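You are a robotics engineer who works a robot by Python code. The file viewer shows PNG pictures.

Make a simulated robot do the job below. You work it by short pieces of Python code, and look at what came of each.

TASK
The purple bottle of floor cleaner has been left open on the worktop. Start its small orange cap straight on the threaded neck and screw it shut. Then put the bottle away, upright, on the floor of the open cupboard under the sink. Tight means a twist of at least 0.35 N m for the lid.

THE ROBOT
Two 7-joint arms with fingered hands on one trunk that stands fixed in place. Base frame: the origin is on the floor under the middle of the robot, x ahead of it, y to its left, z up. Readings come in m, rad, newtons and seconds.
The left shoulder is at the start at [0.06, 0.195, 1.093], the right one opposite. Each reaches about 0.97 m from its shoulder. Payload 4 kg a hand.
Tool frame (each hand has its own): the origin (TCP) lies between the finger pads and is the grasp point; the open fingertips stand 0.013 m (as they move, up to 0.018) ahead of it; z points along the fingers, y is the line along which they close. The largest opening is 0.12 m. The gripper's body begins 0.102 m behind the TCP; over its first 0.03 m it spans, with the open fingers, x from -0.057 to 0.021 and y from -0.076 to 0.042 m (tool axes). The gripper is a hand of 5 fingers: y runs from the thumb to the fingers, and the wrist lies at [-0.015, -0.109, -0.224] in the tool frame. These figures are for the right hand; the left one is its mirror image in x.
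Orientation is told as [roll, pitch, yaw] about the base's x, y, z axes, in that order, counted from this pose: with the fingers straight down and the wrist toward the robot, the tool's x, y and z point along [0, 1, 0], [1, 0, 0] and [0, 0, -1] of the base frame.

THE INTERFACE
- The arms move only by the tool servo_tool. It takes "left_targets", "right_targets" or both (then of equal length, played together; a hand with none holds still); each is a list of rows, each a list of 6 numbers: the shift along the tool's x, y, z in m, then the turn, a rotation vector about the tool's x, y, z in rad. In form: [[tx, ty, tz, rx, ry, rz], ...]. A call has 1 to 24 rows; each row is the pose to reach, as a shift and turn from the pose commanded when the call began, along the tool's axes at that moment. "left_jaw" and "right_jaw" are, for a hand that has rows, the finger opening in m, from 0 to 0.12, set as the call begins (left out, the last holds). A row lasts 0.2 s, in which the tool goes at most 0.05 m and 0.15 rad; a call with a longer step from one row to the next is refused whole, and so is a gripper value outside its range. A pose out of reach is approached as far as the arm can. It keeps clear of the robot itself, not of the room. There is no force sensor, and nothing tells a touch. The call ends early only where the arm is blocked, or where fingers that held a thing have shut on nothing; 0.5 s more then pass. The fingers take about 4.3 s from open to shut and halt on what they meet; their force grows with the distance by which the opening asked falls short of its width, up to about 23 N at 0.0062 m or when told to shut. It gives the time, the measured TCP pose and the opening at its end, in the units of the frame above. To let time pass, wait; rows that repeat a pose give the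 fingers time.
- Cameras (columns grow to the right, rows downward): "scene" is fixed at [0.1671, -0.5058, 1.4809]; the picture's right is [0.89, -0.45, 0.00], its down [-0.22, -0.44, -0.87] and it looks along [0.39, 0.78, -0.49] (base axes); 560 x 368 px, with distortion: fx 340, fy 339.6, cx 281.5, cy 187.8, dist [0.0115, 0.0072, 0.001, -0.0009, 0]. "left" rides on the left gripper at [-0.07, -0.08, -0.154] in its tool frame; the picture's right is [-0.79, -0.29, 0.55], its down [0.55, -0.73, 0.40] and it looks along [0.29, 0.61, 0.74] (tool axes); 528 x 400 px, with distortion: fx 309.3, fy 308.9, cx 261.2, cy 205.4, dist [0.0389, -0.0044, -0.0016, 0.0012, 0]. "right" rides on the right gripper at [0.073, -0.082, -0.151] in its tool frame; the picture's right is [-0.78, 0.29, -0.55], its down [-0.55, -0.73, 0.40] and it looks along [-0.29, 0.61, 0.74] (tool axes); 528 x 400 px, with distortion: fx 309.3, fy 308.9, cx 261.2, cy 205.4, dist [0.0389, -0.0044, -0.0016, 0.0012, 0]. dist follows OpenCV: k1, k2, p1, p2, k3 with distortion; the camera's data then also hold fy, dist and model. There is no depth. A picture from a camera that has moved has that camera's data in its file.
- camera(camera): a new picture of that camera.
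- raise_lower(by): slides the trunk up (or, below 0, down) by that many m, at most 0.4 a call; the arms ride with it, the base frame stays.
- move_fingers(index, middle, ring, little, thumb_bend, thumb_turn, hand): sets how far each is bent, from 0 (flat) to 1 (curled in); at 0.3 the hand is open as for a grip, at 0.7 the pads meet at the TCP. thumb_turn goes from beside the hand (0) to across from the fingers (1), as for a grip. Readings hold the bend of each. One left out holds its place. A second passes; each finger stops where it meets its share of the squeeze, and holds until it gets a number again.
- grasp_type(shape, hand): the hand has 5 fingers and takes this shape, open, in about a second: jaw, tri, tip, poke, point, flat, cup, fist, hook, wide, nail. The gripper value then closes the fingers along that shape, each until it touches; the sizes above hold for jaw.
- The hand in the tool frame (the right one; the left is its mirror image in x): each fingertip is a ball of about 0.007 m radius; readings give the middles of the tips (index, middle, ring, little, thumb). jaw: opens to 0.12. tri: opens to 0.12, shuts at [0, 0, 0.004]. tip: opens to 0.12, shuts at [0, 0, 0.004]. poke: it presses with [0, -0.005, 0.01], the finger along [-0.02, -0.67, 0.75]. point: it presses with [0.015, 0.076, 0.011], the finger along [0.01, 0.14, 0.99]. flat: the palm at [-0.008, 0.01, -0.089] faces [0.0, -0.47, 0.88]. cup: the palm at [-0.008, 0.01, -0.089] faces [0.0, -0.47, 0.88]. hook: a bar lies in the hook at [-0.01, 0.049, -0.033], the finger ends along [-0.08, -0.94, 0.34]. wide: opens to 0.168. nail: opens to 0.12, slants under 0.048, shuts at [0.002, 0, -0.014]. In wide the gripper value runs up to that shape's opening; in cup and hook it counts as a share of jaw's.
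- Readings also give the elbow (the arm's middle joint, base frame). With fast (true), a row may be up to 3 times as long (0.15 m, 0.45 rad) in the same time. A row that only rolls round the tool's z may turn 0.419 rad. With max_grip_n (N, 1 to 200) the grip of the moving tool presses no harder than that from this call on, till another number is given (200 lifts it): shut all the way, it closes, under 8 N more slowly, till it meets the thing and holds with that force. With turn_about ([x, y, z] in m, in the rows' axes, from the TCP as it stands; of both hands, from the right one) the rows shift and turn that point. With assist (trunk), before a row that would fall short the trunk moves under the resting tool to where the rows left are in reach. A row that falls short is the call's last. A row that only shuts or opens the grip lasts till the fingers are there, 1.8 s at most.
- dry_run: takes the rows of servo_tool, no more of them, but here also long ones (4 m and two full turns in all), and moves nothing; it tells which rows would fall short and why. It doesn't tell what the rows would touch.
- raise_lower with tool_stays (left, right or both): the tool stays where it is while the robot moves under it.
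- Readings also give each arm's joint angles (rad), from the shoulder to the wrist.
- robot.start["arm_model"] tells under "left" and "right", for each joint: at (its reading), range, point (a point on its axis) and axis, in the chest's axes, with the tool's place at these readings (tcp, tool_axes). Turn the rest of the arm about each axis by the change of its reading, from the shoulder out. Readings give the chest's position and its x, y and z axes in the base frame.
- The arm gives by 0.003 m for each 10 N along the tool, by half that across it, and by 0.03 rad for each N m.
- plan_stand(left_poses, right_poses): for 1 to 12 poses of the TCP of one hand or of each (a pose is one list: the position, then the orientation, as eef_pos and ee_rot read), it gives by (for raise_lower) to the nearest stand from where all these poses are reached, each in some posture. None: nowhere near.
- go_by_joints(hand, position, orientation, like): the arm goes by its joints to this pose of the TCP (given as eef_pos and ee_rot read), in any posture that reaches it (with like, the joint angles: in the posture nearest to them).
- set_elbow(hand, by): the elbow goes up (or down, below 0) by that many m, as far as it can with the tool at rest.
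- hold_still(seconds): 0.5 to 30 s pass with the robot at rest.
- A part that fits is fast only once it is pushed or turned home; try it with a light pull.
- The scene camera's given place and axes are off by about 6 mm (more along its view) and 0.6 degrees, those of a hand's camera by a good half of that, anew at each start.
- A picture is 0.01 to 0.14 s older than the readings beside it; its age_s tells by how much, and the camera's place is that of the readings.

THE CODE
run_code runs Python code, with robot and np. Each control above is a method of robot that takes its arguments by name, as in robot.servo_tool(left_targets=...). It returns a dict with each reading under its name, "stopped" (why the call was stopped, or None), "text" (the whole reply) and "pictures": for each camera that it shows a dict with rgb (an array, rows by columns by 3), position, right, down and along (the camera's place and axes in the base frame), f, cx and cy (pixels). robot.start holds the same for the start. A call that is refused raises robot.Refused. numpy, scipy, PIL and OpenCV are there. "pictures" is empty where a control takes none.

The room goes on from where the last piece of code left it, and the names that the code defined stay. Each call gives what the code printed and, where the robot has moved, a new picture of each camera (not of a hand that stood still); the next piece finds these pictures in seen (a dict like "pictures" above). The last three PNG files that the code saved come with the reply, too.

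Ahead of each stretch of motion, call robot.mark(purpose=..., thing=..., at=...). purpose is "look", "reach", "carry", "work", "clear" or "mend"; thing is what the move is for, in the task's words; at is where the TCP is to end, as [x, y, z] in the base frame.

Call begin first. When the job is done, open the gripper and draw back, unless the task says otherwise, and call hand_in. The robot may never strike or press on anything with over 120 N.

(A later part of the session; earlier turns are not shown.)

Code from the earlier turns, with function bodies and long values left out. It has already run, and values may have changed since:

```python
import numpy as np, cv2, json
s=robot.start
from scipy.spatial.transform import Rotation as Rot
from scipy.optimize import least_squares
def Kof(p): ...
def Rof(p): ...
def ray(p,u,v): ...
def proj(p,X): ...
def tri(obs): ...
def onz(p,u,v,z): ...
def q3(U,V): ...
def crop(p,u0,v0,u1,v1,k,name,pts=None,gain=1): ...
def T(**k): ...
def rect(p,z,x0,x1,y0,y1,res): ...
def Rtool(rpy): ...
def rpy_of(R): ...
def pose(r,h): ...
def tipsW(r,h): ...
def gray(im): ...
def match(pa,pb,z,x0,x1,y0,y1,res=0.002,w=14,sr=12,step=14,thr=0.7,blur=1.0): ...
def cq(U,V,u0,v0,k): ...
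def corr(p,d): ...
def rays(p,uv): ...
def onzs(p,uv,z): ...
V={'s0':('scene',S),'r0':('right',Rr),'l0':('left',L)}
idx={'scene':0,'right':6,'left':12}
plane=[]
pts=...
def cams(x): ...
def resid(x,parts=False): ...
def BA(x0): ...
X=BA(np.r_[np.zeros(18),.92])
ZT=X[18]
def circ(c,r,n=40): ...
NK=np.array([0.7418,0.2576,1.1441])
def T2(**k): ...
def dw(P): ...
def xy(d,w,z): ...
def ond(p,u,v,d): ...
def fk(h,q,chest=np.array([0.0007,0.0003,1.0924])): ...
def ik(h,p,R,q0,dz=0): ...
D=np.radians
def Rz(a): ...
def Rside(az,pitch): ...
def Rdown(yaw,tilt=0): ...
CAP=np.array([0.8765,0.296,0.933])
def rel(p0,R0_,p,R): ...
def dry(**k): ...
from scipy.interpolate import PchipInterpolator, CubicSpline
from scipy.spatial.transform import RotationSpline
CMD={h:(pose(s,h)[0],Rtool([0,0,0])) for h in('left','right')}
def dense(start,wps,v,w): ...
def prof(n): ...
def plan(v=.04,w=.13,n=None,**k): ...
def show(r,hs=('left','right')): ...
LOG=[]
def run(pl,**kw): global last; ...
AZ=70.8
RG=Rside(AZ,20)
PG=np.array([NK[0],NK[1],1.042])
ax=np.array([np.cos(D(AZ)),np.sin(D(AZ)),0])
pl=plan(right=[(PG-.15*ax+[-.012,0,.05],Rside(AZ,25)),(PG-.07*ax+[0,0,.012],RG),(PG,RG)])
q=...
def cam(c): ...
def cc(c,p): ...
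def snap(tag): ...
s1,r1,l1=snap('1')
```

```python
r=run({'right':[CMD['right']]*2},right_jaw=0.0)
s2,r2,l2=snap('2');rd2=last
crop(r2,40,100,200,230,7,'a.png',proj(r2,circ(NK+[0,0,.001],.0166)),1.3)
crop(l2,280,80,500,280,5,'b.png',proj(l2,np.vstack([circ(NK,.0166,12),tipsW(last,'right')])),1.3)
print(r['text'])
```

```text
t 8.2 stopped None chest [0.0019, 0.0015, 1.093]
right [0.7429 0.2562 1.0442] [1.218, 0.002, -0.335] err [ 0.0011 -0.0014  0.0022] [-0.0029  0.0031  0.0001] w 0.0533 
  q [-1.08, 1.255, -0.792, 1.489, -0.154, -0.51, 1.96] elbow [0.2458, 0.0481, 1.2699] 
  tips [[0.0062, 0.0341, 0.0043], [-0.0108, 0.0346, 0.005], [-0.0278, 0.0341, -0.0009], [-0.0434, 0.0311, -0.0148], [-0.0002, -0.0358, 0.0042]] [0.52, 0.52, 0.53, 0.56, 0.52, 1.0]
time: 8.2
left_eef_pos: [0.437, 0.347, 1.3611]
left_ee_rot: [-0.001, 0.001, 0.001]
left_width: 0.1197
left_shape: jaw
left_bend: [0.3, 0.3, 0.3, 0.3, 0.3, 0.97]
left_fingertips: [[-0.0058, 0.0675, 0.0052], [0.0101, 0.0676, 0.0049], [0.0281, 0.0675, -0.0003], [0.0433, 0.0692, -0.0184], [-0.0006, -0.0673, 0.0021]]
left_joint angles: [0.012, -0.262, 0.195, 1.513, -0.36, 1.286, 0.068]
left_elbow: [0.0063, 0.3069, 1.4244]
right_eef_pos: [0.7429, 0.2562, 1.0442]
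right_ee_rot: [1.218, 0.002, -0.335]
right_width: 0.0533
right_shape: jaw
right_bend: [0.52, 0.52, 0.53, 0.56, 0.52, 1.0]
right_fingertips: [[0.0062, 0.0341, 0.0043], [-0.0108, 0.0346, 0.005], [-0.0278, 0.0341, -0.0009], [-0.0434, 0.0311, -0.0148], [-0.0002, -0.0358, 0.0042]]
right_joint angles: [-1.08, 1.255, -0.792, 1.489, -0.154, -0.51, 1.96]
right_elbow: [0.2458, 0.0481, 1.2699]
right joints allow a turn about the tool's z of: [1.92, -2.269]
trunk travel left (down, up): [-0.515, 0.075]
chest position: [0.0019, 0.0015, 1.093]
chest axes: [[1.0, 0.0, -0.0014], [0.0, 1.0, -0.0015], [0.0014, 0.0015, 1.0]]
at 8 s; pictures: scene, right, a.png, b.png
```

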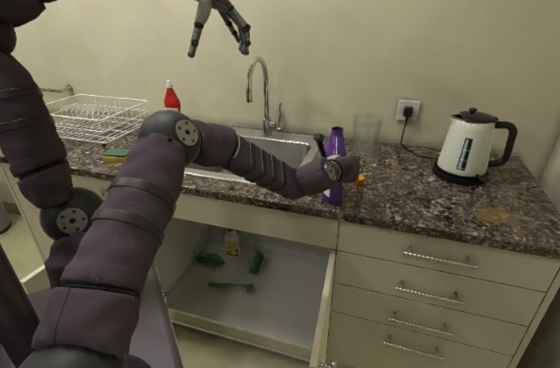

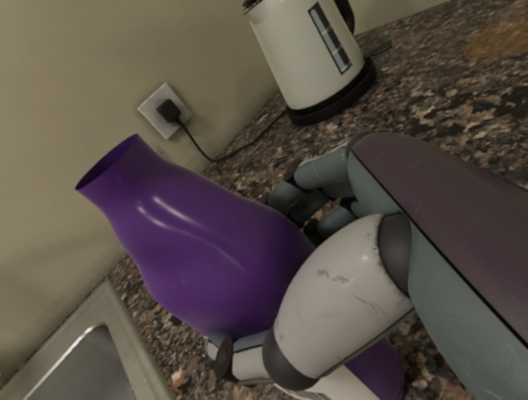

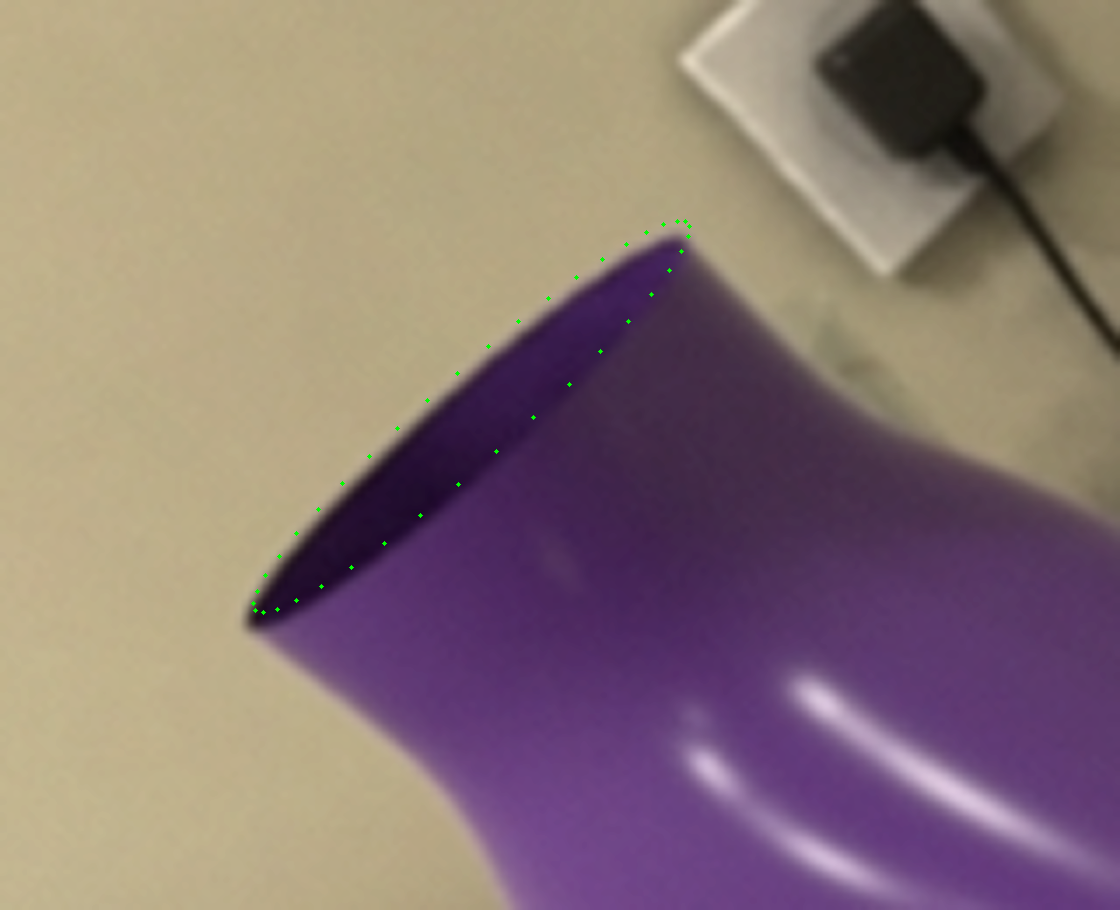

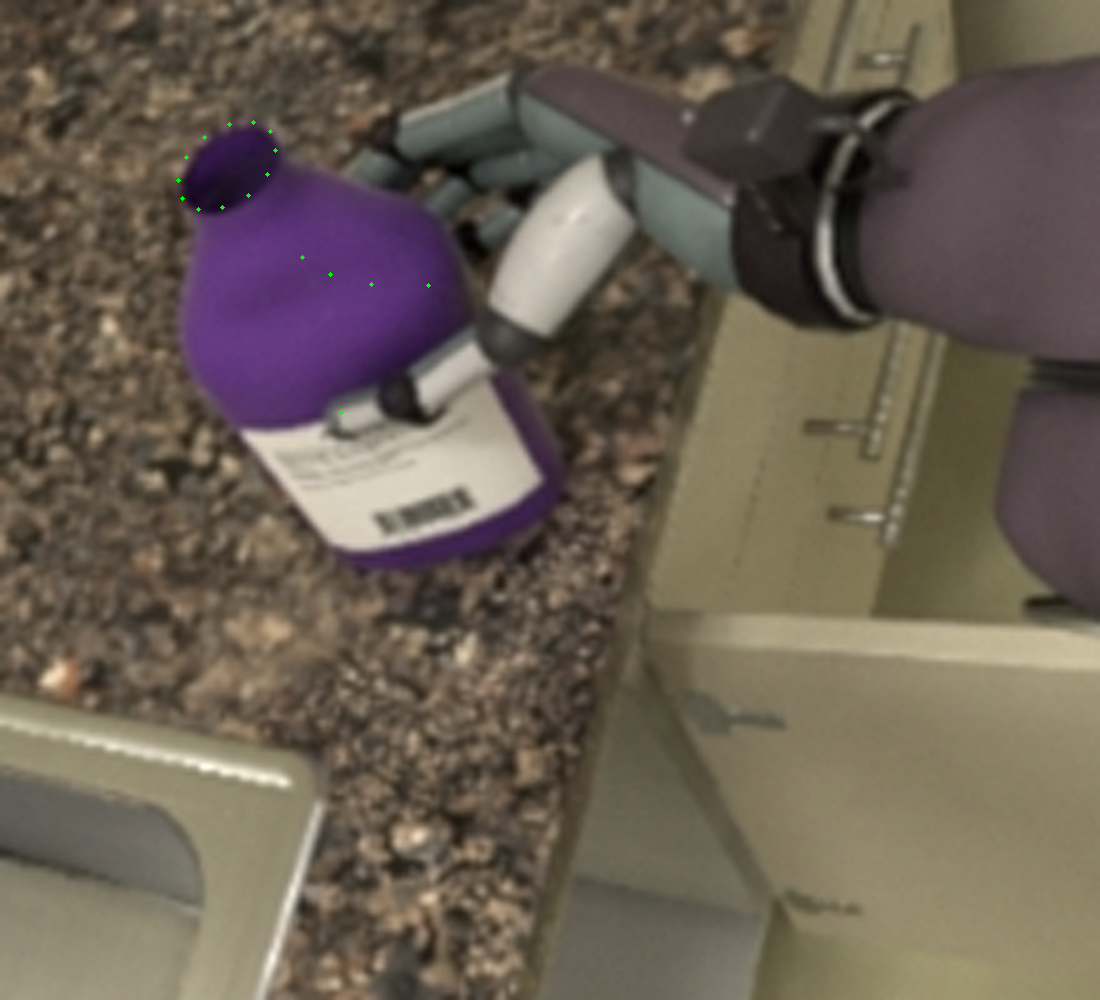

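```python
PA=xy(.70,-.55,1.042+.02);RA=Rside(58,20)
pr=plan(v=.025,right=[(PG+[0.004,-0.004,.017],RG),(PA,RA)])['right']
RC=Rdown(4,2);PC=np.array([.8765,.296,.932])
pL=plan(left=[(np.array([.70,.325,1.24]),Rdown(3,2)),(np.array([.835,.30,1.10]),RC),(PC+[-.003,0,.06],RC)])['left']
pr=pr+[pr[-1]]*(len(pL)-len(pr))
for a,b in zip(pr,pL): print(a[0],b[0])
t=dry(left=pL,right=pr);print(t)
if t.startswith('every'):
    robot.mark(purpose='reach',thing='orange cap',at=pL[-1][0].tolist())
    robot.grasp_type(shape='tri',hand='left')
    r=run({'left':pL,'right':pr},left_jaw=0.07)
```

```text
[0.7434 0.2561 1.0516] [0.4521 0.3452 1.3568]
[0.7537 0.2455 1.0598] [0.4813 0.3439 1.3487]
[0.7708 0.2276 1.0609] [0.5172 0.3418 1.3366]
[0.7877 0.2096 1.0614] [0.5524 0.3394 1.3225]
[0.8046 0.1915 1.0617] [0.5869 0.3367 1.3067]
[0.8215 0.1734 1.0618] [0.6205 0.3336 1.2893]
[0.8383 0.1553 1.0619] [0.6532 0.3303 1.2703]
[0.8551 0.1372 1.062 ] [0.6851 0.3268 1.2501]
[0.8695 0.1216 1.062 ] [0.7161 0.3228 1.2285]
[0.8791 0.1113 1.062 ] [0.7455 0.3177 1.205 ]
[0.8839 0.1061 1.062 ] [0.7732 0.312  1.1796]
[0.8839 0.1061 1.062 ] [0.7988 0.3066 1.1521]
[0.8839 0.1061 1.062 ] [0.8216 0.3021 1.1221]
[0.8839 0.1061 1.062 ] [0.8405 0.2993 1.0893]
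[0.8839 0.1061 1.062 ] [0.8555 0.2975 1.0545]
[0.8839 0.1061 1.062 ] [0.8658 0.2964 1.0236]
[0.8839 0.1061 1.062 ] [0.8712 0.2961 1.0026]
[0.8839 0.1061 1.062 ] [0.8735 0.296  0.992 ]
every row is in reach
left fingertips at the last pose, as now bent (base frame): [[0.94, 0.295, 0.99], [0.938, 0.312, 0.99], [0.938, 0.329, 0.995], [0.937, 0.344, 1.013], [0.805, 0.292, 0.988]]
right fingertips at the last pose, as now bent (base frame): [[0.916, 0.094, 1.067], [0.914, 0.088, 1.051], [0.907, 0.08, 1.037], [0.895, 0.065, 1.028], [0.855, 0.128, 1.062]]
t 14.1 stopped None chest [0.0045, 0.0016, 1.0928]
left [0.8764 0.2962 0.9922] [0.001, -0.032, 0.071] err [0.0029 0.0002 0.0002] [0.0008 0.003  0.0012] w 0.0703 
  q [0.054, 1.127, 0.195, 0.548, -0.654, 0.826, 0.201] elbow [0.3909, 0.2428, 1.2041] 
  tips [[-0.0078, 0.0423, 0.0048], [0.008, 0.0422, 0.0048], [0.0238, -0.0098, -0.0641], [0.0364, -0.011, -0.0731], [0.0004, -0.0427, 0.0042]] [0.47, 0.47, 0.95, 0.96, 0.46, 1.0]
right [0.8827 0.1078 1.0612] [1.219, 0.005, -0.561] err [-0.0012  0.0017 -0.0008] [ 0.0003  0.0057 -0.0025] w 0.0524 
  q [-0.763, 1.272, -0.815, 1.199, -0.276, -0.36, 2.056] elbow [0.3283, -0.0157, 1.2418] 
  tips [[0.0062, 0.0341, 0.0043], [-0.0108, 0.0346, 0.005], [-0.0278, 0.0341, -0.0009], [-0.0434, 0.0311, -0.0148], [-0.0008, -0.0357, 0.0037]] [0.52, 0.52, 0.53, 0.56, 0.52, 1.0]
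at 14 s; pictures: scene, right, left
```

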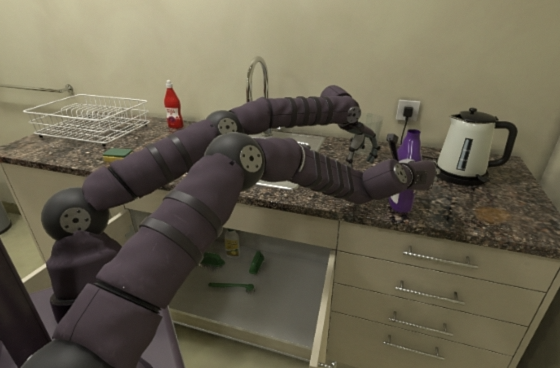

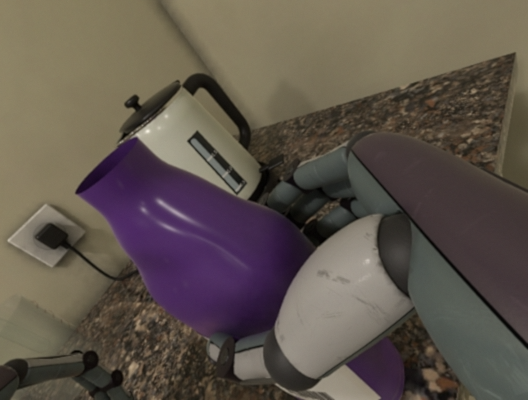

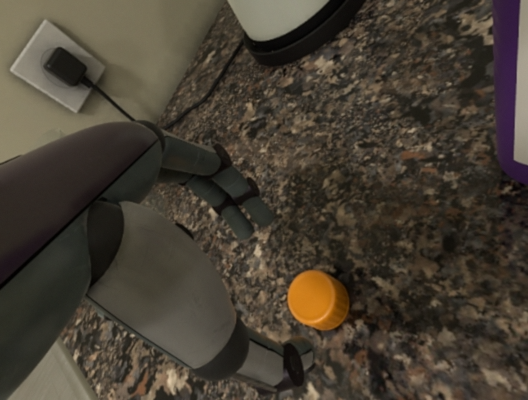

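```python
s3,r3,l3=snap('3');rd3=last
C=cams(X)
for a,b in(('l0','l3'),('r0','l3'),('s0','l3'),('l0','r1'),('s0','r1')):
    m=match(C[a],C[b],ZT,0.6,1.4,-0.2,0.6,sr=6,step=16)
    if len(m)>3:
        d=np.array([x[3] for x in m]);print(a,b,len(d),np.median(d,0),d.std(0))
        plane.append((a,b,np.array([x[0] for x in m]),np.array([x[1] for x in m])))
crop(l3,270,255,370,345,10,'a.png',proj(l3,np.vstack([circ(CAP,.0205,24),circ([CAP[0],CAP[1],ZT],.0205,24)])),1.2)
crop(l3,190,160,330,400,5,'b.png',proj(l3,tipsW(last,'left')),2)
```

```text
l0 l3 69 [ 0.0003 -0.0014  0.    ] [0.0013 0.0006 0.    ]
r0 l3 47 [ 0.001  -0.0011  0.    ] [0.0007 0.0002 0.    ]
s0 l3 53 [ 0.0012 -0.0012  0.    ] [0.0015 0.0006 0.    ]
l0 r1 96 [0.0019 0.0009 0.    ] [0.001  0.0008 0.    ]
s0 r1 85 [0.0015 0.0008 0.    ] [0.0005 0.0006 0.    ]
at 14 s; pictures: a.png, b.png
```

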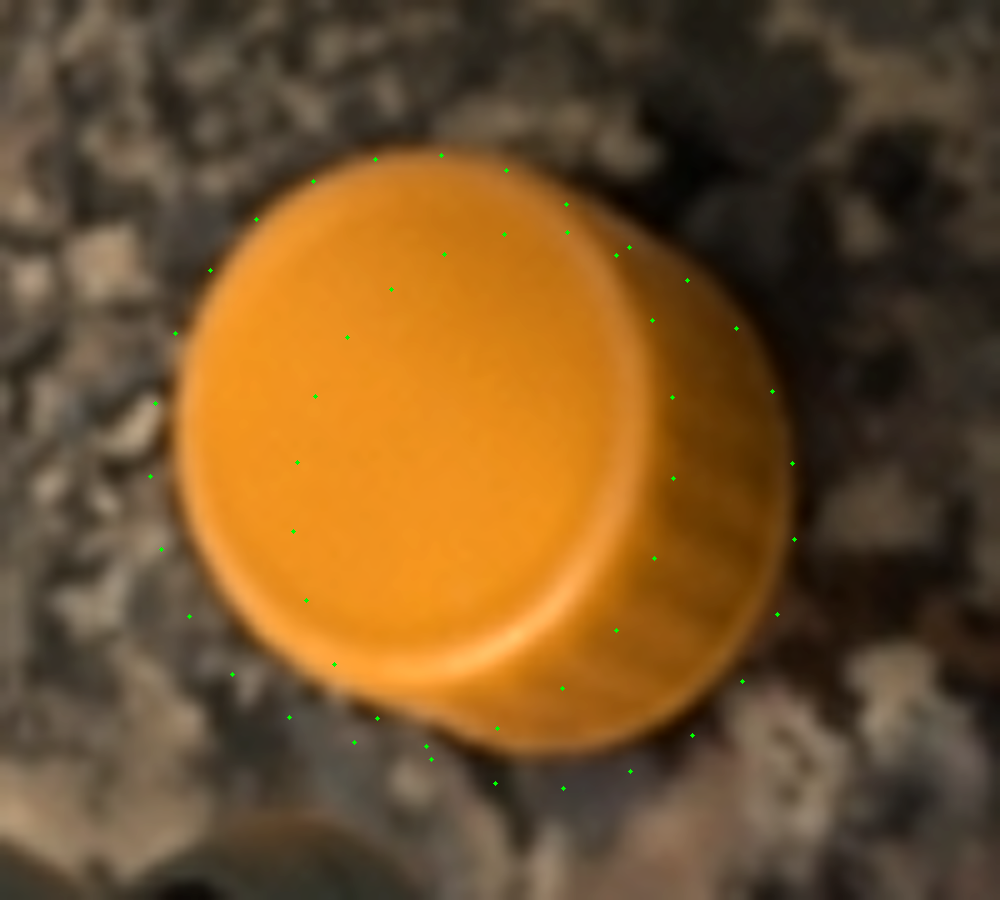

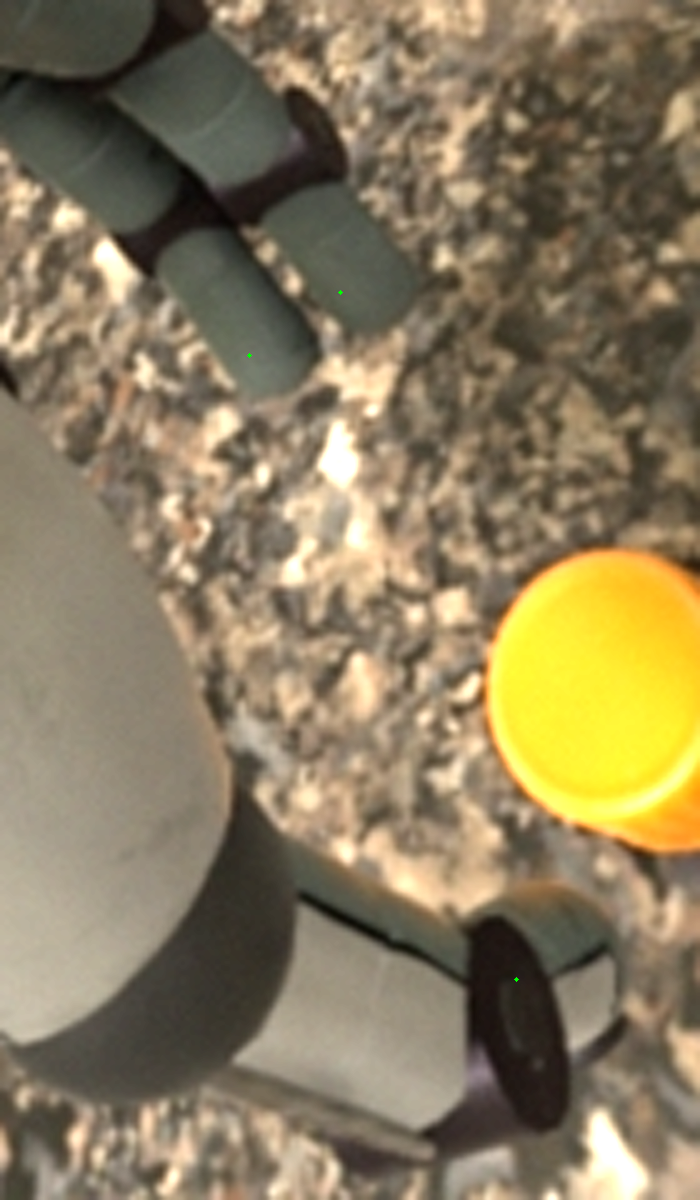

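```python
pts['neck']+= [('r1',cq(484,408,40,100,7))]
NV=['r0','l0','r1','l3']
def cams(x):
    o={k:corr(p,x[idx[c]:idx[c]+6]) for k,(c,p) in V.items() if k in NV+['s0']}
    for i,k in enumerate(NV): o[k]=corr(o[k],x[19+6*i:25+6*i])
    return o
def BA(x0):
    x0=np.r_[x0,np.zeros(19+6*len(NV)-len(x0))]
    f=lambda x:np.r_[resid(x),x[19:]/np.tile([.0005]*3+[.001]*3,len(NV))]
    sol=least_squares(f,x0,x_scale=.003);x=sol.x
    print(x[:18].reshape(3,6),x[18],x[19:].reshape(-1,6));print('sd',np.sqrt(np.diag(np.linalg.inv(sol.jac.T@sol.jac)))[:19])
    r=resid(x,True);print([round(float(np.median(abs(a))),2) for a in r]);print(np.round(r[-2],1));return x
X=BA(X);C=cams(X);ZT=X[18]
print(tri([(C[v],*uv) for v,uv in pts['neck']]))
l3=cc('left',V['l3'][1])
def orange(p):
    hsv=cv2.cvtColor(cv2.resize(p['rgb'],None,fx=4,fy=4,interpolation=cv2.INTER_CUBIC),cv2.COLOR_RGB2HSV)
    m=((hsv[...,0]>8)&(hsv[...,0]<25)&(hsv[...,1]>170)&(hsv[...,2]>60)).astype(np.uint8)
    c=max(cv2.findContours(m,cv2.RETR_EXTERNAL,cv2.CHAIN_APPROX_NONE)[0],key=cv2.contourArea)[:,0]
    return (c+.5)/4-.5
def fitc(P):
    P=np.array(P);o=least_squares(lambda a:np.linalg.norm(P[:,:2]-a[:2],axis=1)-a[2],np.r_[P[:,:2].mean(0),.02]);return o.x
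print('bottom',fitc([onz(l3,*cq(*uv,270,255,10),ZT) for uv in [(700,268),(760,340),(794,470),(775,595),(720,685),(640,738),(560,756),(480,745)]]))
for z in (.931,.933,.935): print('top',z,fitc([onz(l3,*cq(*uv,270,255,10),z) for uv in [(540,175),(430,146),(310,180),(215,275),(173,410),(185,530),(245,640),(320,690)]]),onz(C['s0'],*cq(536,624,305,115,10),z))
```

```text
[[-0.0006 -0.0005  0.0043 -0.0038  0.0076  0.0069]
 [ 0.0061 -0.0036  0.0003  0.0032  0.0008  0.0033]
 [ 0.0024  0.0007  0.0036 -0.0021 -0.0022  0.0049]] 0.9097761812553158 [[-0.     -0.0001 -0.0002 -0.0002 -0.0002  0.0004]
 [ 0.0003 -0.0003  0.0002 -0.0006  0.0006 -0.0005]
 [ 0.0002  0.      0.0002  0.0003  0.0002 -0.0003]
 [-0.0003  0.0003 -0.0001  0.0006 -0.0007  0.0007]]
sd [0.001  0.0006 0.0012 0.0006 0.0011 0.0006 0.0006 0.0005 0.0008 0.001  0.0011 0.0011 0.0006 0.0006 0.0009 0.0013 0.0012 0.0013 0.0007]
[0.58, 0.06, 0.07, 0.06, 0.09, 0.07, 0.2, 0.07, 0.11, 0.47, 0.25]
[-0.4 -0.4 -0.6  0.2  0.  -0.   0.1 -0.7  0.6 -1.3 -0.4  0.6 -0.5  0.8 -0.4  0.3 -0.1  0.5 -0.3  0.7  0.6 -0.6 -0.1 -0.8]
(array([0.7427, 0.2577, 1.1439]), [array([-0.2,  0.1]), array([ 0.4, -0.2]), array([-0.,  0.]), array([ 0.1, -0. ])])
bottom [0.878  0.2957 0.0201]
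top 0.931 [0.8783 0.2963 0.0198] [0.8803 0.2986 0.931 ]
top 0.933 [0.8775 0.2955 0.0196] [0.8777 0.2957 0.933 ]
top 0.935 [0.8768 0.2947 0.0194] [0.8751 0.2928 0.935 ]
at 14 s; pictures: none, as the robot has not moved
```

```python
CAP=np.array([.878,.2957,.933])
RC=Rdown(4,1.5);PC=np.array([.8752,.2956,.9265])
robot.mark(purpose='reach',thing='orange cap',at=PC.tolist())
r=run(plan(v=.02,left=[(PC,RC)]),left_jaw=0.058)
s4,r4,l4=snap('4')
crop(l4,170,170,340,400,5,'a.png',proj(l4,np.vstack([circ(CAP,.02,24),circ([CAP[0],CAP[1],ZT],.02,24),tipsW(last,'left')])),1.5)
```

```text
t 16.5 stopped None chest [0.0044, 0.0016, 1.0928]
left [0.8751 0.2952 0.9276] [0.001, -0.027, 0.072] err [-0.0001 -0.0004  0.0011] [ 0.0011 -0.0007  0.0022] w 0.0568 
  q [0.073, 1.133, 0.113, 0.703, -0.635, 0.661, 0.26] elbow [0.3942, 0.2542, 1.1943] 
  tips [[-0.0084, 0.036, 0.0057], [0.0073, 0.0353, 0.0046], [0.0238, -0.0104, -0.0664], [0.0364, -0.011, -0.0731], [-0.0002, -0.0368, 0.0039]] [0.51, 0.51, 0.95, 0.96, 0.51, 1.0]
at 17 s; pictures: scene, left, a.png
```

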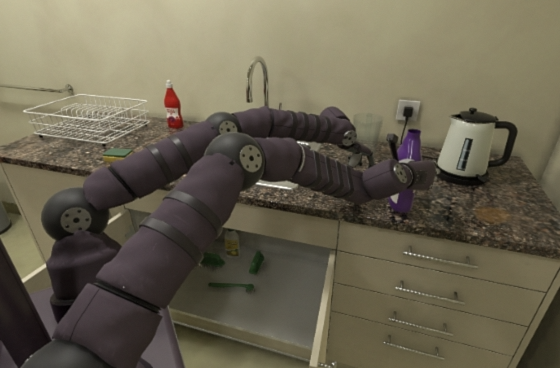

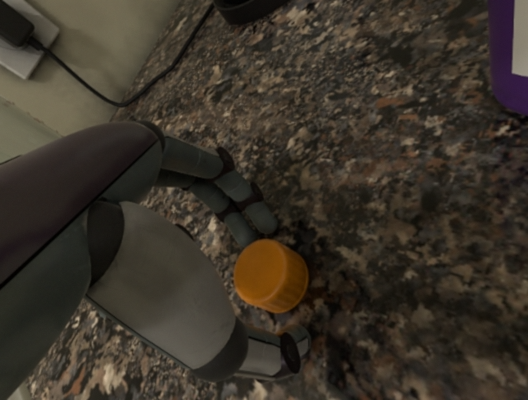

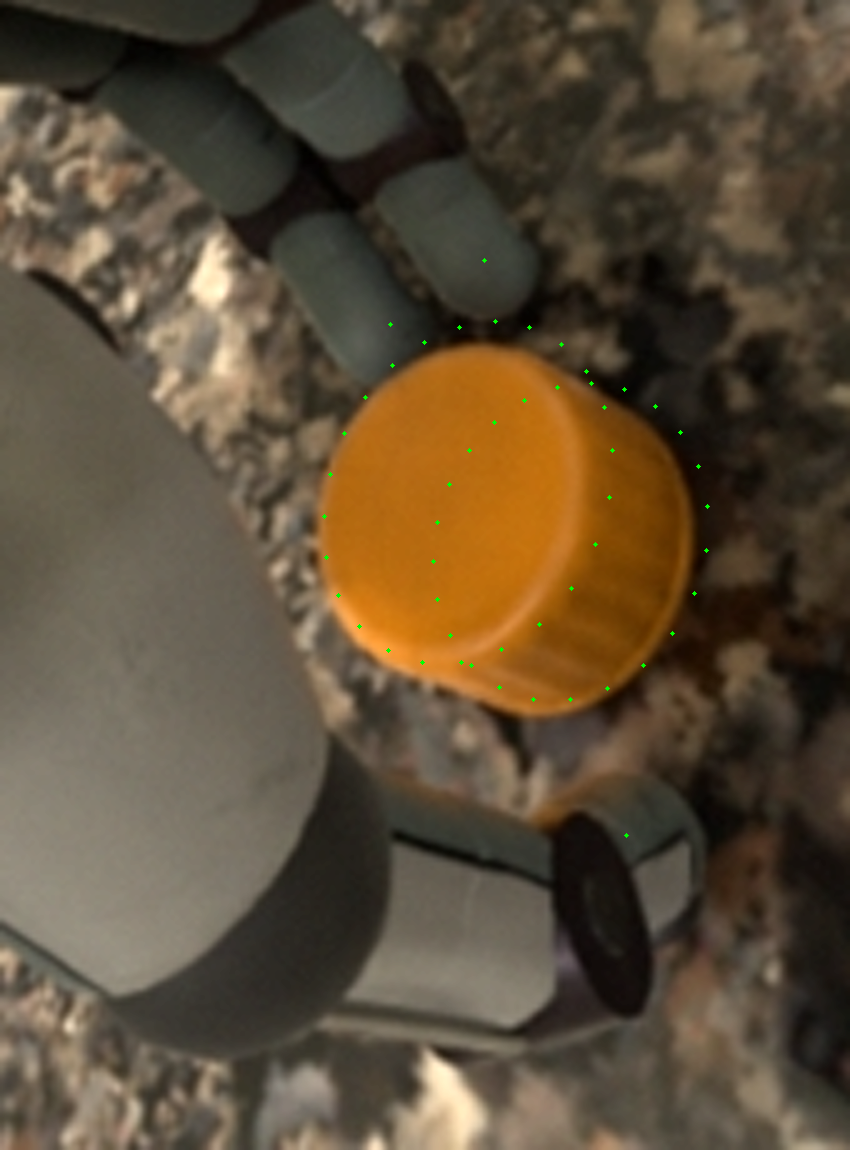

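```python
def fitcap(p,guess,axis=np.array([0,0,1.]),free_axis=False,sel=None):
    c=orange(p);hull=cv2.convexHull(c.astype(np.float32))
    keep=np.array([abs(cv2.pointPolygonTest(hull,(float(u),float(v)),True))<.6 for u,v in c]);c=c[keep][::6]
    if sel: c=c[[sel(*q) for q in c]]
    def model(a):
        R=Rot.from_rotvec([a[3],a[4],0]).as_matrix()
        Pm=np.vstack([circ([0,0,0],.0183,90),circ([0,0,-.0006],.0194,90),circ([0,0,-.002],.02,90),circ([0,0,-.023],.0201,90)])
        return proj(p,Pm@R.T+a[:3])
    from scipy.spatial import ConvexHull
    def f(a):
        e=ConvexHull(model(a)).equations
        return np.r_[(c@e[:,:2].T+e[:,2]).max(1),a[3:]*(1 if free_axis else 1e4)]
    o=least_squares(f,np.r_[guess,0,0],loss='soft_l1',f_scale=.3,x_scale=[.001]*3+[.03]*2)
    return o.x,np.median(abs(o.fun)),model(o.x),c
p,R=pose(last,'left')
for fa in(False,True):
    a,e,m,c=fitcap(l4,CAP,free_axis=fa);print(a,e,R.T@(a[:3]-p))
print(fitcap(l3,CAP)[:2])
print([R_.T@(np.array(V[k][1]['position'])-p_) for k,(p_,R_) in (('l4',pose(last,'left')),('l3',pose(rd3,'left')),('l0',pose(s,'left')))])
m=match(C['l0'],l4,ZT,0.6,1.4,-0.2,0.6,sr=6,step=10);d=np.array([x[3] for x in m]);print(len(d),np.median(d,0),d.std(0))
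```

```text
[0.8783 0.2994 0.9307 0.     0.    ] 0.2566180267212559 [ 0.0039  0.0035 -0.003 ]
[0.8787 0.2987 0.9302 0.0597 0.0108] 0.1751357849334454 [ 0.0032  0.0039 -0.0025]
(array([0.8779, 0.296 , 0.9339, 0.    , 0.    ]), np.float64(0.31010637687964504))
[array([-0.0702, -0.0814, -0.155 ]), array([-0.0726, -0.0794, -0.1535]), array([-0.0696, -0.0796, -0.1551])]
119 [-0.0001  0.0022  0.    ] [0.0012 0.0006 0.    ]
at 17 s; pictures: none, as the robot has not moved
```

```python
PC2=PC+RC@np.array([.002,.0035,.0007])
r=run({'left':[(PC2,RC)]*2},left_jaw=0.0)
s5,r5,l5=snap('5');rd5=last
p,R=pose(last,'left')
for fa in(False,True):
    a,e,m,c=fitcap(l5,CAP,free_axis=fa);print(a,e,R.T@(a[:3]-p))
crop(l5,170,170,340,400,5,'a.png',np.vstack([m[::5],proj(l5,tipsW(last,'left'))]),1.5)
```

```text
t 17.5 stopped None chest [0.0045, 0.0016, 1.0928]
left [0.8768 0.2983 0.9258] [0.0, -0.027, 0.07] err [-0.0018  0.0005 -0.0001] [ 0.0001 -0.0008  0.0002] w 0.036 
  q [0.082, 1.157, 0.134, 0.654, -0.639, 0.686, 0.241] elbow [0.4001, 0.2504, 1.1851] 
  tips [[-0.008, 0.0224, 0.0053], [0.0081, 0.0208, 0.0048], [0.0238, -0.0104, -0.0664], [0.0364, -0.011, -0.0731], [-0.0004, -0.0304, 0.0044]] [0.59, 0.6, 0.95, 0.96, 0.56, 1.0]
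[ 0.8788  0.2987  0.9269  0.     -0.    ] 0.2597352363960681 [ 0.0002  0.002  -0.0011]
[ 0.8782  0.2982  0.927   0.0295 -0.0354] 0.2753299903817492 [-0.0002  0.0015 -0.0011]
at 17 s; pictures: scene, left, a.png
```

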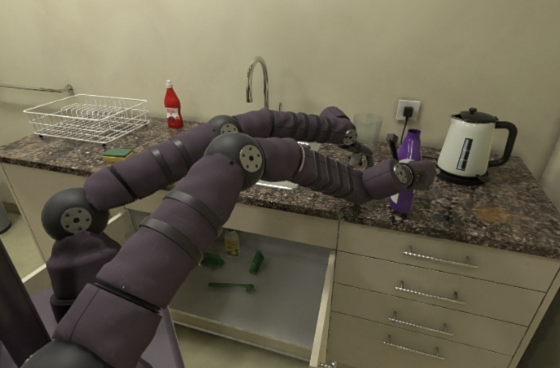

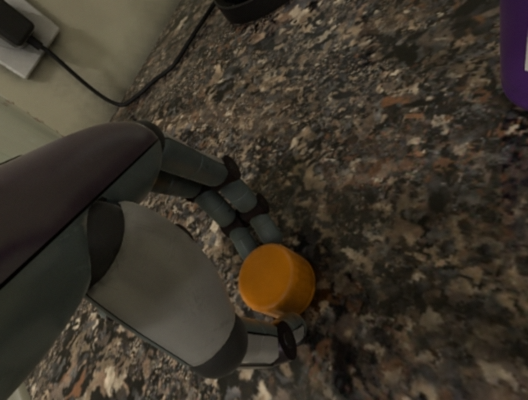

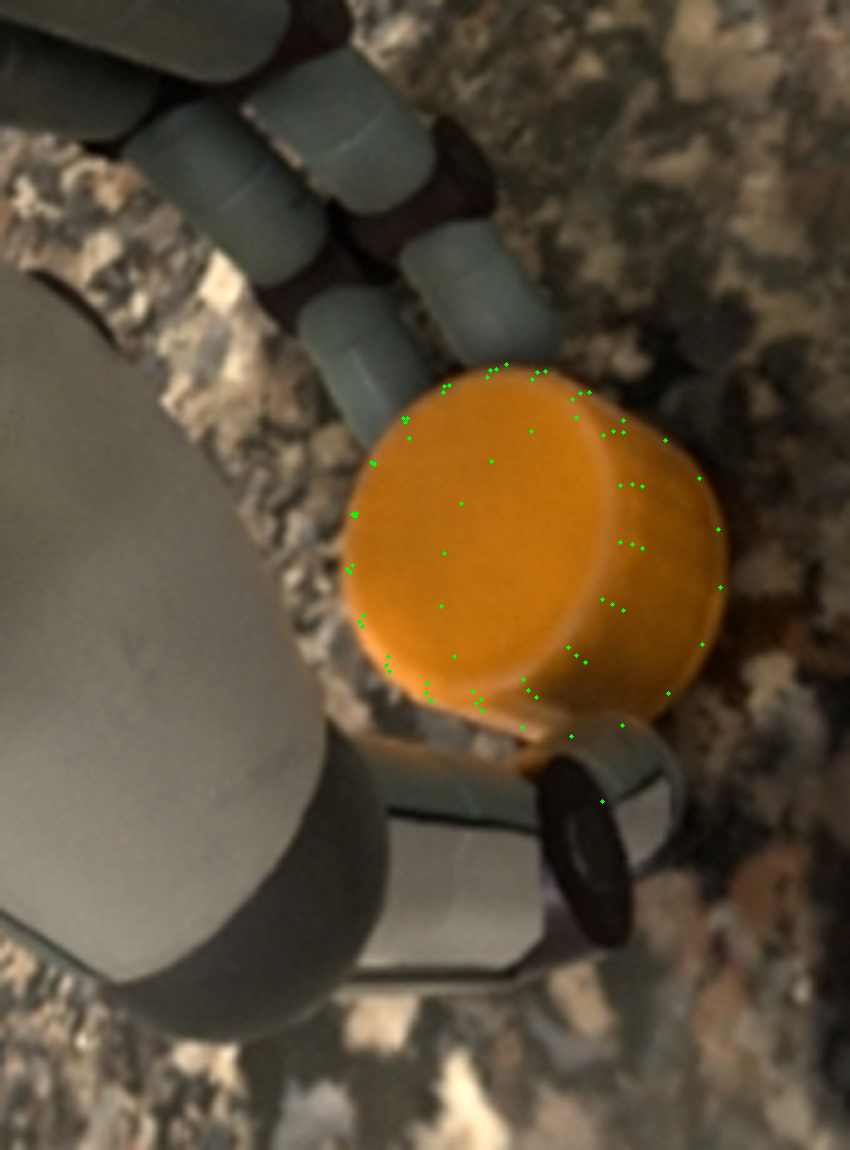

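```python
print('sink edge',[dw(onz(C['l0'],*q3(*uv),ZT)) for uv in [(1035,697),(1020,690),(730,632),(1036,715)]])
PB=xy(.69,-.28,1.042);RB=Rside(72,20)
top=np.array([PB[0],PB[1],1.150])
def short(t): return t.split('\nleft fingertips')[0].split('\nright fingertips')[0]
for y0 in (70,90,110,130):
    wl=[(PC2+[-.02,0,.15],RC),(top+[0.05,0,.07],Rdown(y0*.6)),(top+[0,0,.05],Rdown(y0)),(top,Rdown(y0))]+[(top,Rdown(y)) for y in range(y0-20,-150,-20)]
    wr=[(PA,RA),(PA,RA),(PB+[0,0,.02],RB)]+[(PB,RB)]*(len(wl)-3)
    print(y0,list(zip(range(5,30),range(y0-20,-150,-20))),short(dry(left=wl,right=wr)))
q=np.array(last['left_joint angles'])
for y in list(range(10,120,20))+list(range(110,-130,-20)):
    q,e,J=ik('left',top,Rdown(y),q);print(y,q.round(2),round(e,4),J[3].round(2),np.linalg.norm(J[5]-J[1]).round(3))
```

```text
sink edge [array([ 0.7242, -0.218 ,  0.9098]), array([ 0.7364, -0.221 ,  0.9098]), array([ 1.0232, -0.2226,  0.9098]), array([ 0.7196, -0.2054,  0.9098])]
70 [(5, 50), (6, 30), (7, 10), (8, -10), (9, -30), (10, -50), (11, -70), (12, -90), (13, -110), (14, -130)] left hand would fall short: row 12, 13, 14 (row 12: the arm is stretched; short by 0.0 m and 0.087 rad; no clear posture reaches the last pose from here; it does with the tool turned by [0.052, -0.524, 0.0] rad about the base axes; with assist the robot looks for a place from which the rows are in reach)
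90 [(5, 70), (6, 50), (7, 30), (8, 10), (9, -10), (10, -30), (11, -50), (12, -70), (13, -90), (14, -110), (15, -130)] left hand would fall short: row 14, 15 (row 14: joint 6 at its end (1 is at the shoulder); short by 0.002 m and 0.349 rad; no clear posture reaches the last pose from here; it does with the tool turned by [0.052, -0.524, 0.0] rad about the base axes; with assist the robot looks for a place from which the rows are in reach)
110 [(5, 90), (6, 70), (7, 50), (8, 30), (9, 10), (10, -10), (11, -30), (12, -50), (13, -70), (14, -90), (15, -110), (16, -130)] left hand would fall short: row 3, 15, 16 (row 3: the arm would meet the other arm; short by 0.014 m and 0.192 rad; no clear posture reaches the last pose from here; it does with the tool turned by [0.052, -0.524, 0.0] rad about the base axes; with assist the robot looks for a place from which the rows are in reach)
130 [(5, 110), (6, 90), (7, 70), (8, 50), (9, 30), (10, 10), (11, -10), (12, -30), (13, -50), (14, -70), (15, -90), (16, -110), (17, -130)] left hand would fall short: row 2, 3, 4, 5, 15, 16, 17 (row 2: the arm is stretched; short by 0.011 m and 0.07 rad; no clear posture reaches the last pose from here; it does with the tool turned by [0.052, -0.524, 0.0] rad about the base axes; with assist the robot looks for a place from which the rows are in reach)
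10 [-0.09  0.34  0.04  1.52 -0.71  0.76  0.57] 0.0 [0.21 0.29 1.4 ] 0.595
30 [-0.22  0.37 -0.08  1.54 -0.9   0.89  1.04] 0.0 [0.22 0.27 1.4 ] 0.597
50 [-0.31  0.45 -0.15  1.46 -0.95  1.1   1.38] 0.0 [0.24 0.25 1.39] 0.613
70 [-0.36  0.57 -0.2   1.31 -0.91  1.33  1.63] 0.0 [0.27 0.22 1.38] 0.64
90 [-0.35  0.72 -0.22  1.07 -0.83  1.59  1.83] 0.0 [0.31 0.2  1.35] 0.673
110 [-0.29  0.92 -0.2   0.7  -0.77  1.89  1.99] 0.0 [0.35 0.18 1.29] 0.707
110 [-0.29  0.92 -0.2   0.7  -0.77  1.89  1.99] 0.0 [0.35 0.18 1.29] 0.707
90 [-0.33  0.71 -0.18  1.07 -0.85  1.6   1.84] 0.0 [0.31 0.2  1.35] 0.673
70 [-0.32  0.56 -0.14  1.31 -0.93  1.35  1.64] 0.0 [0.27 0.23 1.38] 0.64
50 [-0.27  0.45 -0.1   1.47 -0.97  1.11  1.39] 0.0 [0.24 0.25 1.39] 0.613
30 [-0.19  0.37 -0.04  1.54 -0.92  0.9   1.05] 0.0 [0.22 0.28 1.4 ] 0.597
10 [-0.05  0.34  0.09  1.53 -0.73  0.77  0.58] 0.0 [0.21 0.29 1.4 ] 0.595
-10 [ 0.14  0.36  0.28  1.42 -0.47  0.79  0.04] 0.0 [0.22 0.31 1.39] 0.606
-30 [ 0.3   0.44  0.47  1.25 -0.28  0.95 -0.45] 0.0 [0.24 0.33 1.37] 0.63
-50 [ 0.37  0.57  0.62  1.03 -0.21  1.21 -0.81] 0.0 [0.27 0.35 1.34] 0.661
-70 [ 0.33  0.75  0.73  0.73 -0.25  1.54 -1.1 ] 0.0 [0.31 0.33 1.3 ] 0.695
-90 [ 0.28  1.06  1.64  0.39 -1.11  1.99 -1.27] 0.0064 [0.36 0.3  1.24] 0.721
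-110 [ 0.28  0.95  1.09  0.49 -0.57  1.99 -1.59] 0.0366 [0.35 0.31 1.26] 0.715
at 17 s; pictures: scene
```

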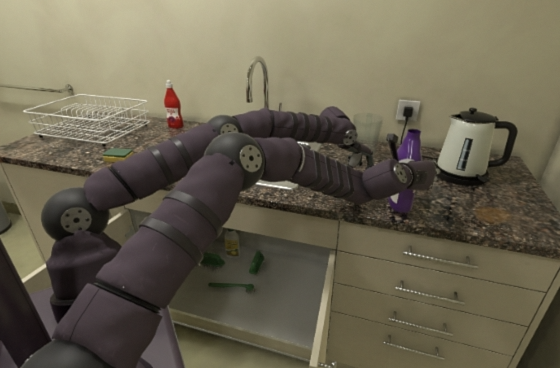

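```python
Y0=88
PB=xy(.69,-.28,1.0415)
H=np.array([PB[0],PB[1]+.002,1.182])
pL=plan(n=23,left=[(PC2+[-.004,0,.05],RC),(np.array([.82,.30,1.13]),Rdown(15,1.5)),(np.array([.73,.30,1.215]),Rdown(55,1.5)),(H+[0,0,.03],Rdown(Y0-6,1.5)),(H,Rdown(Y0,1.5))])['left']
pr=plan(n=15,right=[(PB+[0.012,-0.012,.019],RB),(PB,RB)])['right']
pr=[CMD['right']]*7+pr+[pr[-1]]
for a,b in zip(pr,pL): print(a[0],b[0],np.degrees(rpy_of(b[1])).round(1))
t=dry(left=pL,right=pr);print(short(t))
```

```text
[0.8839 0.1061 1.062 ] [0.8781 0.2978 0.9376] [-0.  -1.5  4. ]
[0.8839 0.1061 1.062 ] [0.8763 0.2978 0.9608] [-0.  -1.5  3.9]
[0.8839 0.1061 1.062 ] [0.8725 0.2979 0.9897] [-0.  -1.5  4.2]
[0.8839 0.1061 1.062 ] [0.8662 0.2982 1.0182] [ 0.  -1.5  4.9]
[0.8839 0.1061 1.062 ] [0.8578 0.2986 1.0461] [ 0.  -1.5  6.1]
[0.8839 0.1061 1.062 ] [0.8478 0.2992 1.0735] [ 0.  -1.5  7.8]
[0.8839 0.1061 1.062 ] [0.8362 0.2997 1.1003] [ 0.  -1.5 10.3]
[0.8774 0.1118 1.062 ] [0.8225 0.3    1.126 ] [ 0.  -1.5 14.1]
[0.8645 0.1234 1.062 ] [0.8078 0.3    1.1478] [ 0.  -1.5 19.5]
[0.8484 0.1378 1.062 ] [0.7941 0.3    1.1657] [ 0.  -1.5 25. ]
[0.8323 0.1523 1.062 ] [0.7811 0.3    1.1808] [ 0.  -1.5 30.4]
[0.8163 0.1668 1.0619] [0.7687 0.3    1.1933] [ 0.  -1.5 35.8]
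[0.8003 0.1814 1.0619] [0.7569 0.3    1.2033] [ 0.  -1.5 41.3]
[0.7844 0.196  1.0618] [0.7457 0.3    1.2105] [-0.  -1.5 46.7]
[0.7685 0.2107 1.0617] [0.7352 0.3    1.2144] [ 0.  -1.5 52.1]
[0.7527 0.2255 1.0615] [0.7252 0.2998 1.215 ] [ 0.  -1.5 57.6]
[0.7369 0.2403 1.0613] [0.7138 0.2984 1.2148] [-0.  -1.5 63. ]
[0.7213 0.2553 1.0611] [0.7022 0.2961 1.2144] [ 0.  -1.5 68.4]
[0.7057 0.2703 1.0607] [0.6925 0.2937 1.2138] [-0.  -1.5 73.9]
[0.6934 0.2824 1.0567] [0.6867 0.2921 1.2127] [ 0.  -1.5 79.3]
[0.6884 0.2874 1.0466] [0.6859 0.2919 1.2068] [-0.  -1.5 83.9]
[0.6859 0.2899 1.0415] [0.6859 0.2919 1.1903] [ 0.  -1.5 86.7]
[0.6859 0.2899 1.0415] [0.6859 0.2919 1.182 ] [ 0.  -1.5 88. ]
every row is in reach
at 17 s; pictures: scene
```

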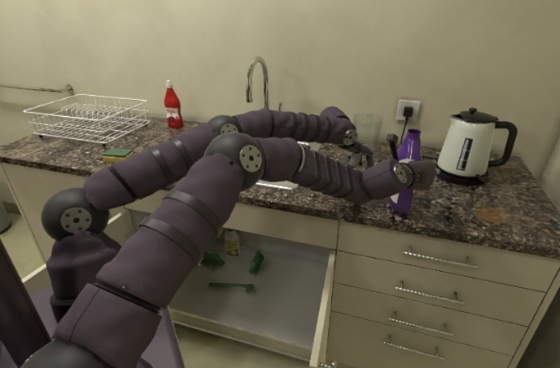

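```python
robot.mark(purpose='carry',thing='orange cap',at=H.tolist())
r=run({'left':pL,'right':pr})
s6,r6,l6=snap('6');rd6=last
p,R=pose(last,'left')
NB=np.array([PB[0],PB[1],1.144])
crop(r6,0,40,200,240,5,'a.png',proj(r6,np.vstack([circ(NB,.0166),tipsW(last,'left')])),1.3)
crop(l6,200,200,400,400,5,'b.png',proj(l6,circ(NB,.0166)),1.3)
crop(s6,250,70,370,220,7,'c.png',proj(s6,np.vstack([circ(NB,.0166,12),tipsW(last,'left')])),1.3)
```

```text
t 23.4 stopped None chest [0.0028, 0.0022, 1.0925]
left [0.6846 0.293  1.1827] [0.003, -0.022, 1.53] err [-0.0013  0.0011  0.0007] [-0.0041  0.0032 -0.0058] w 0.0284 
  q [-0.426, 0.714, -0.326, 1.016, -0.798, 1.604, 1.726] elbow [0.2962, 0.1879, 1.3543] 
  tips [[-0.008, 0.0197, 0.0054], [0.0094, 0.0177, 0.005], [0.0237, -0.0064, -0.0784], [0.038, -0.0074, -0.0837], [-0.0004, -0.028, 0.0041]] [0.62, 0.63, 1.0, 1.0, 0.59, 1.0]
right [0.6851 0.2892 1.046 ] [1.218, 0.001, -0.313] err [-0.0008 -0.0007  0.0045] [-0.0032  0.0021  0.0012] w 0.0517 
  q [-1.239, 1.251, -0.82, 1.609, -0.045, -0.529, 1.932] elbow [0.1984, 0.0739, 1.282] 
  tips [[0.0062, 0.0341, 0.0043], [-0.0107, 0.0353, 0.0048], [-0.0268, 0.0338, 0.0003], [-0.043, 0.0301, -0.0153], [0.0, -0.0356, 0.0045]] [0.52, 0.52, 0.53, 0.57, 0.53, 1.0]
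at 23 s; pictures: scene, right, left, a.png, b.png, c.png
```

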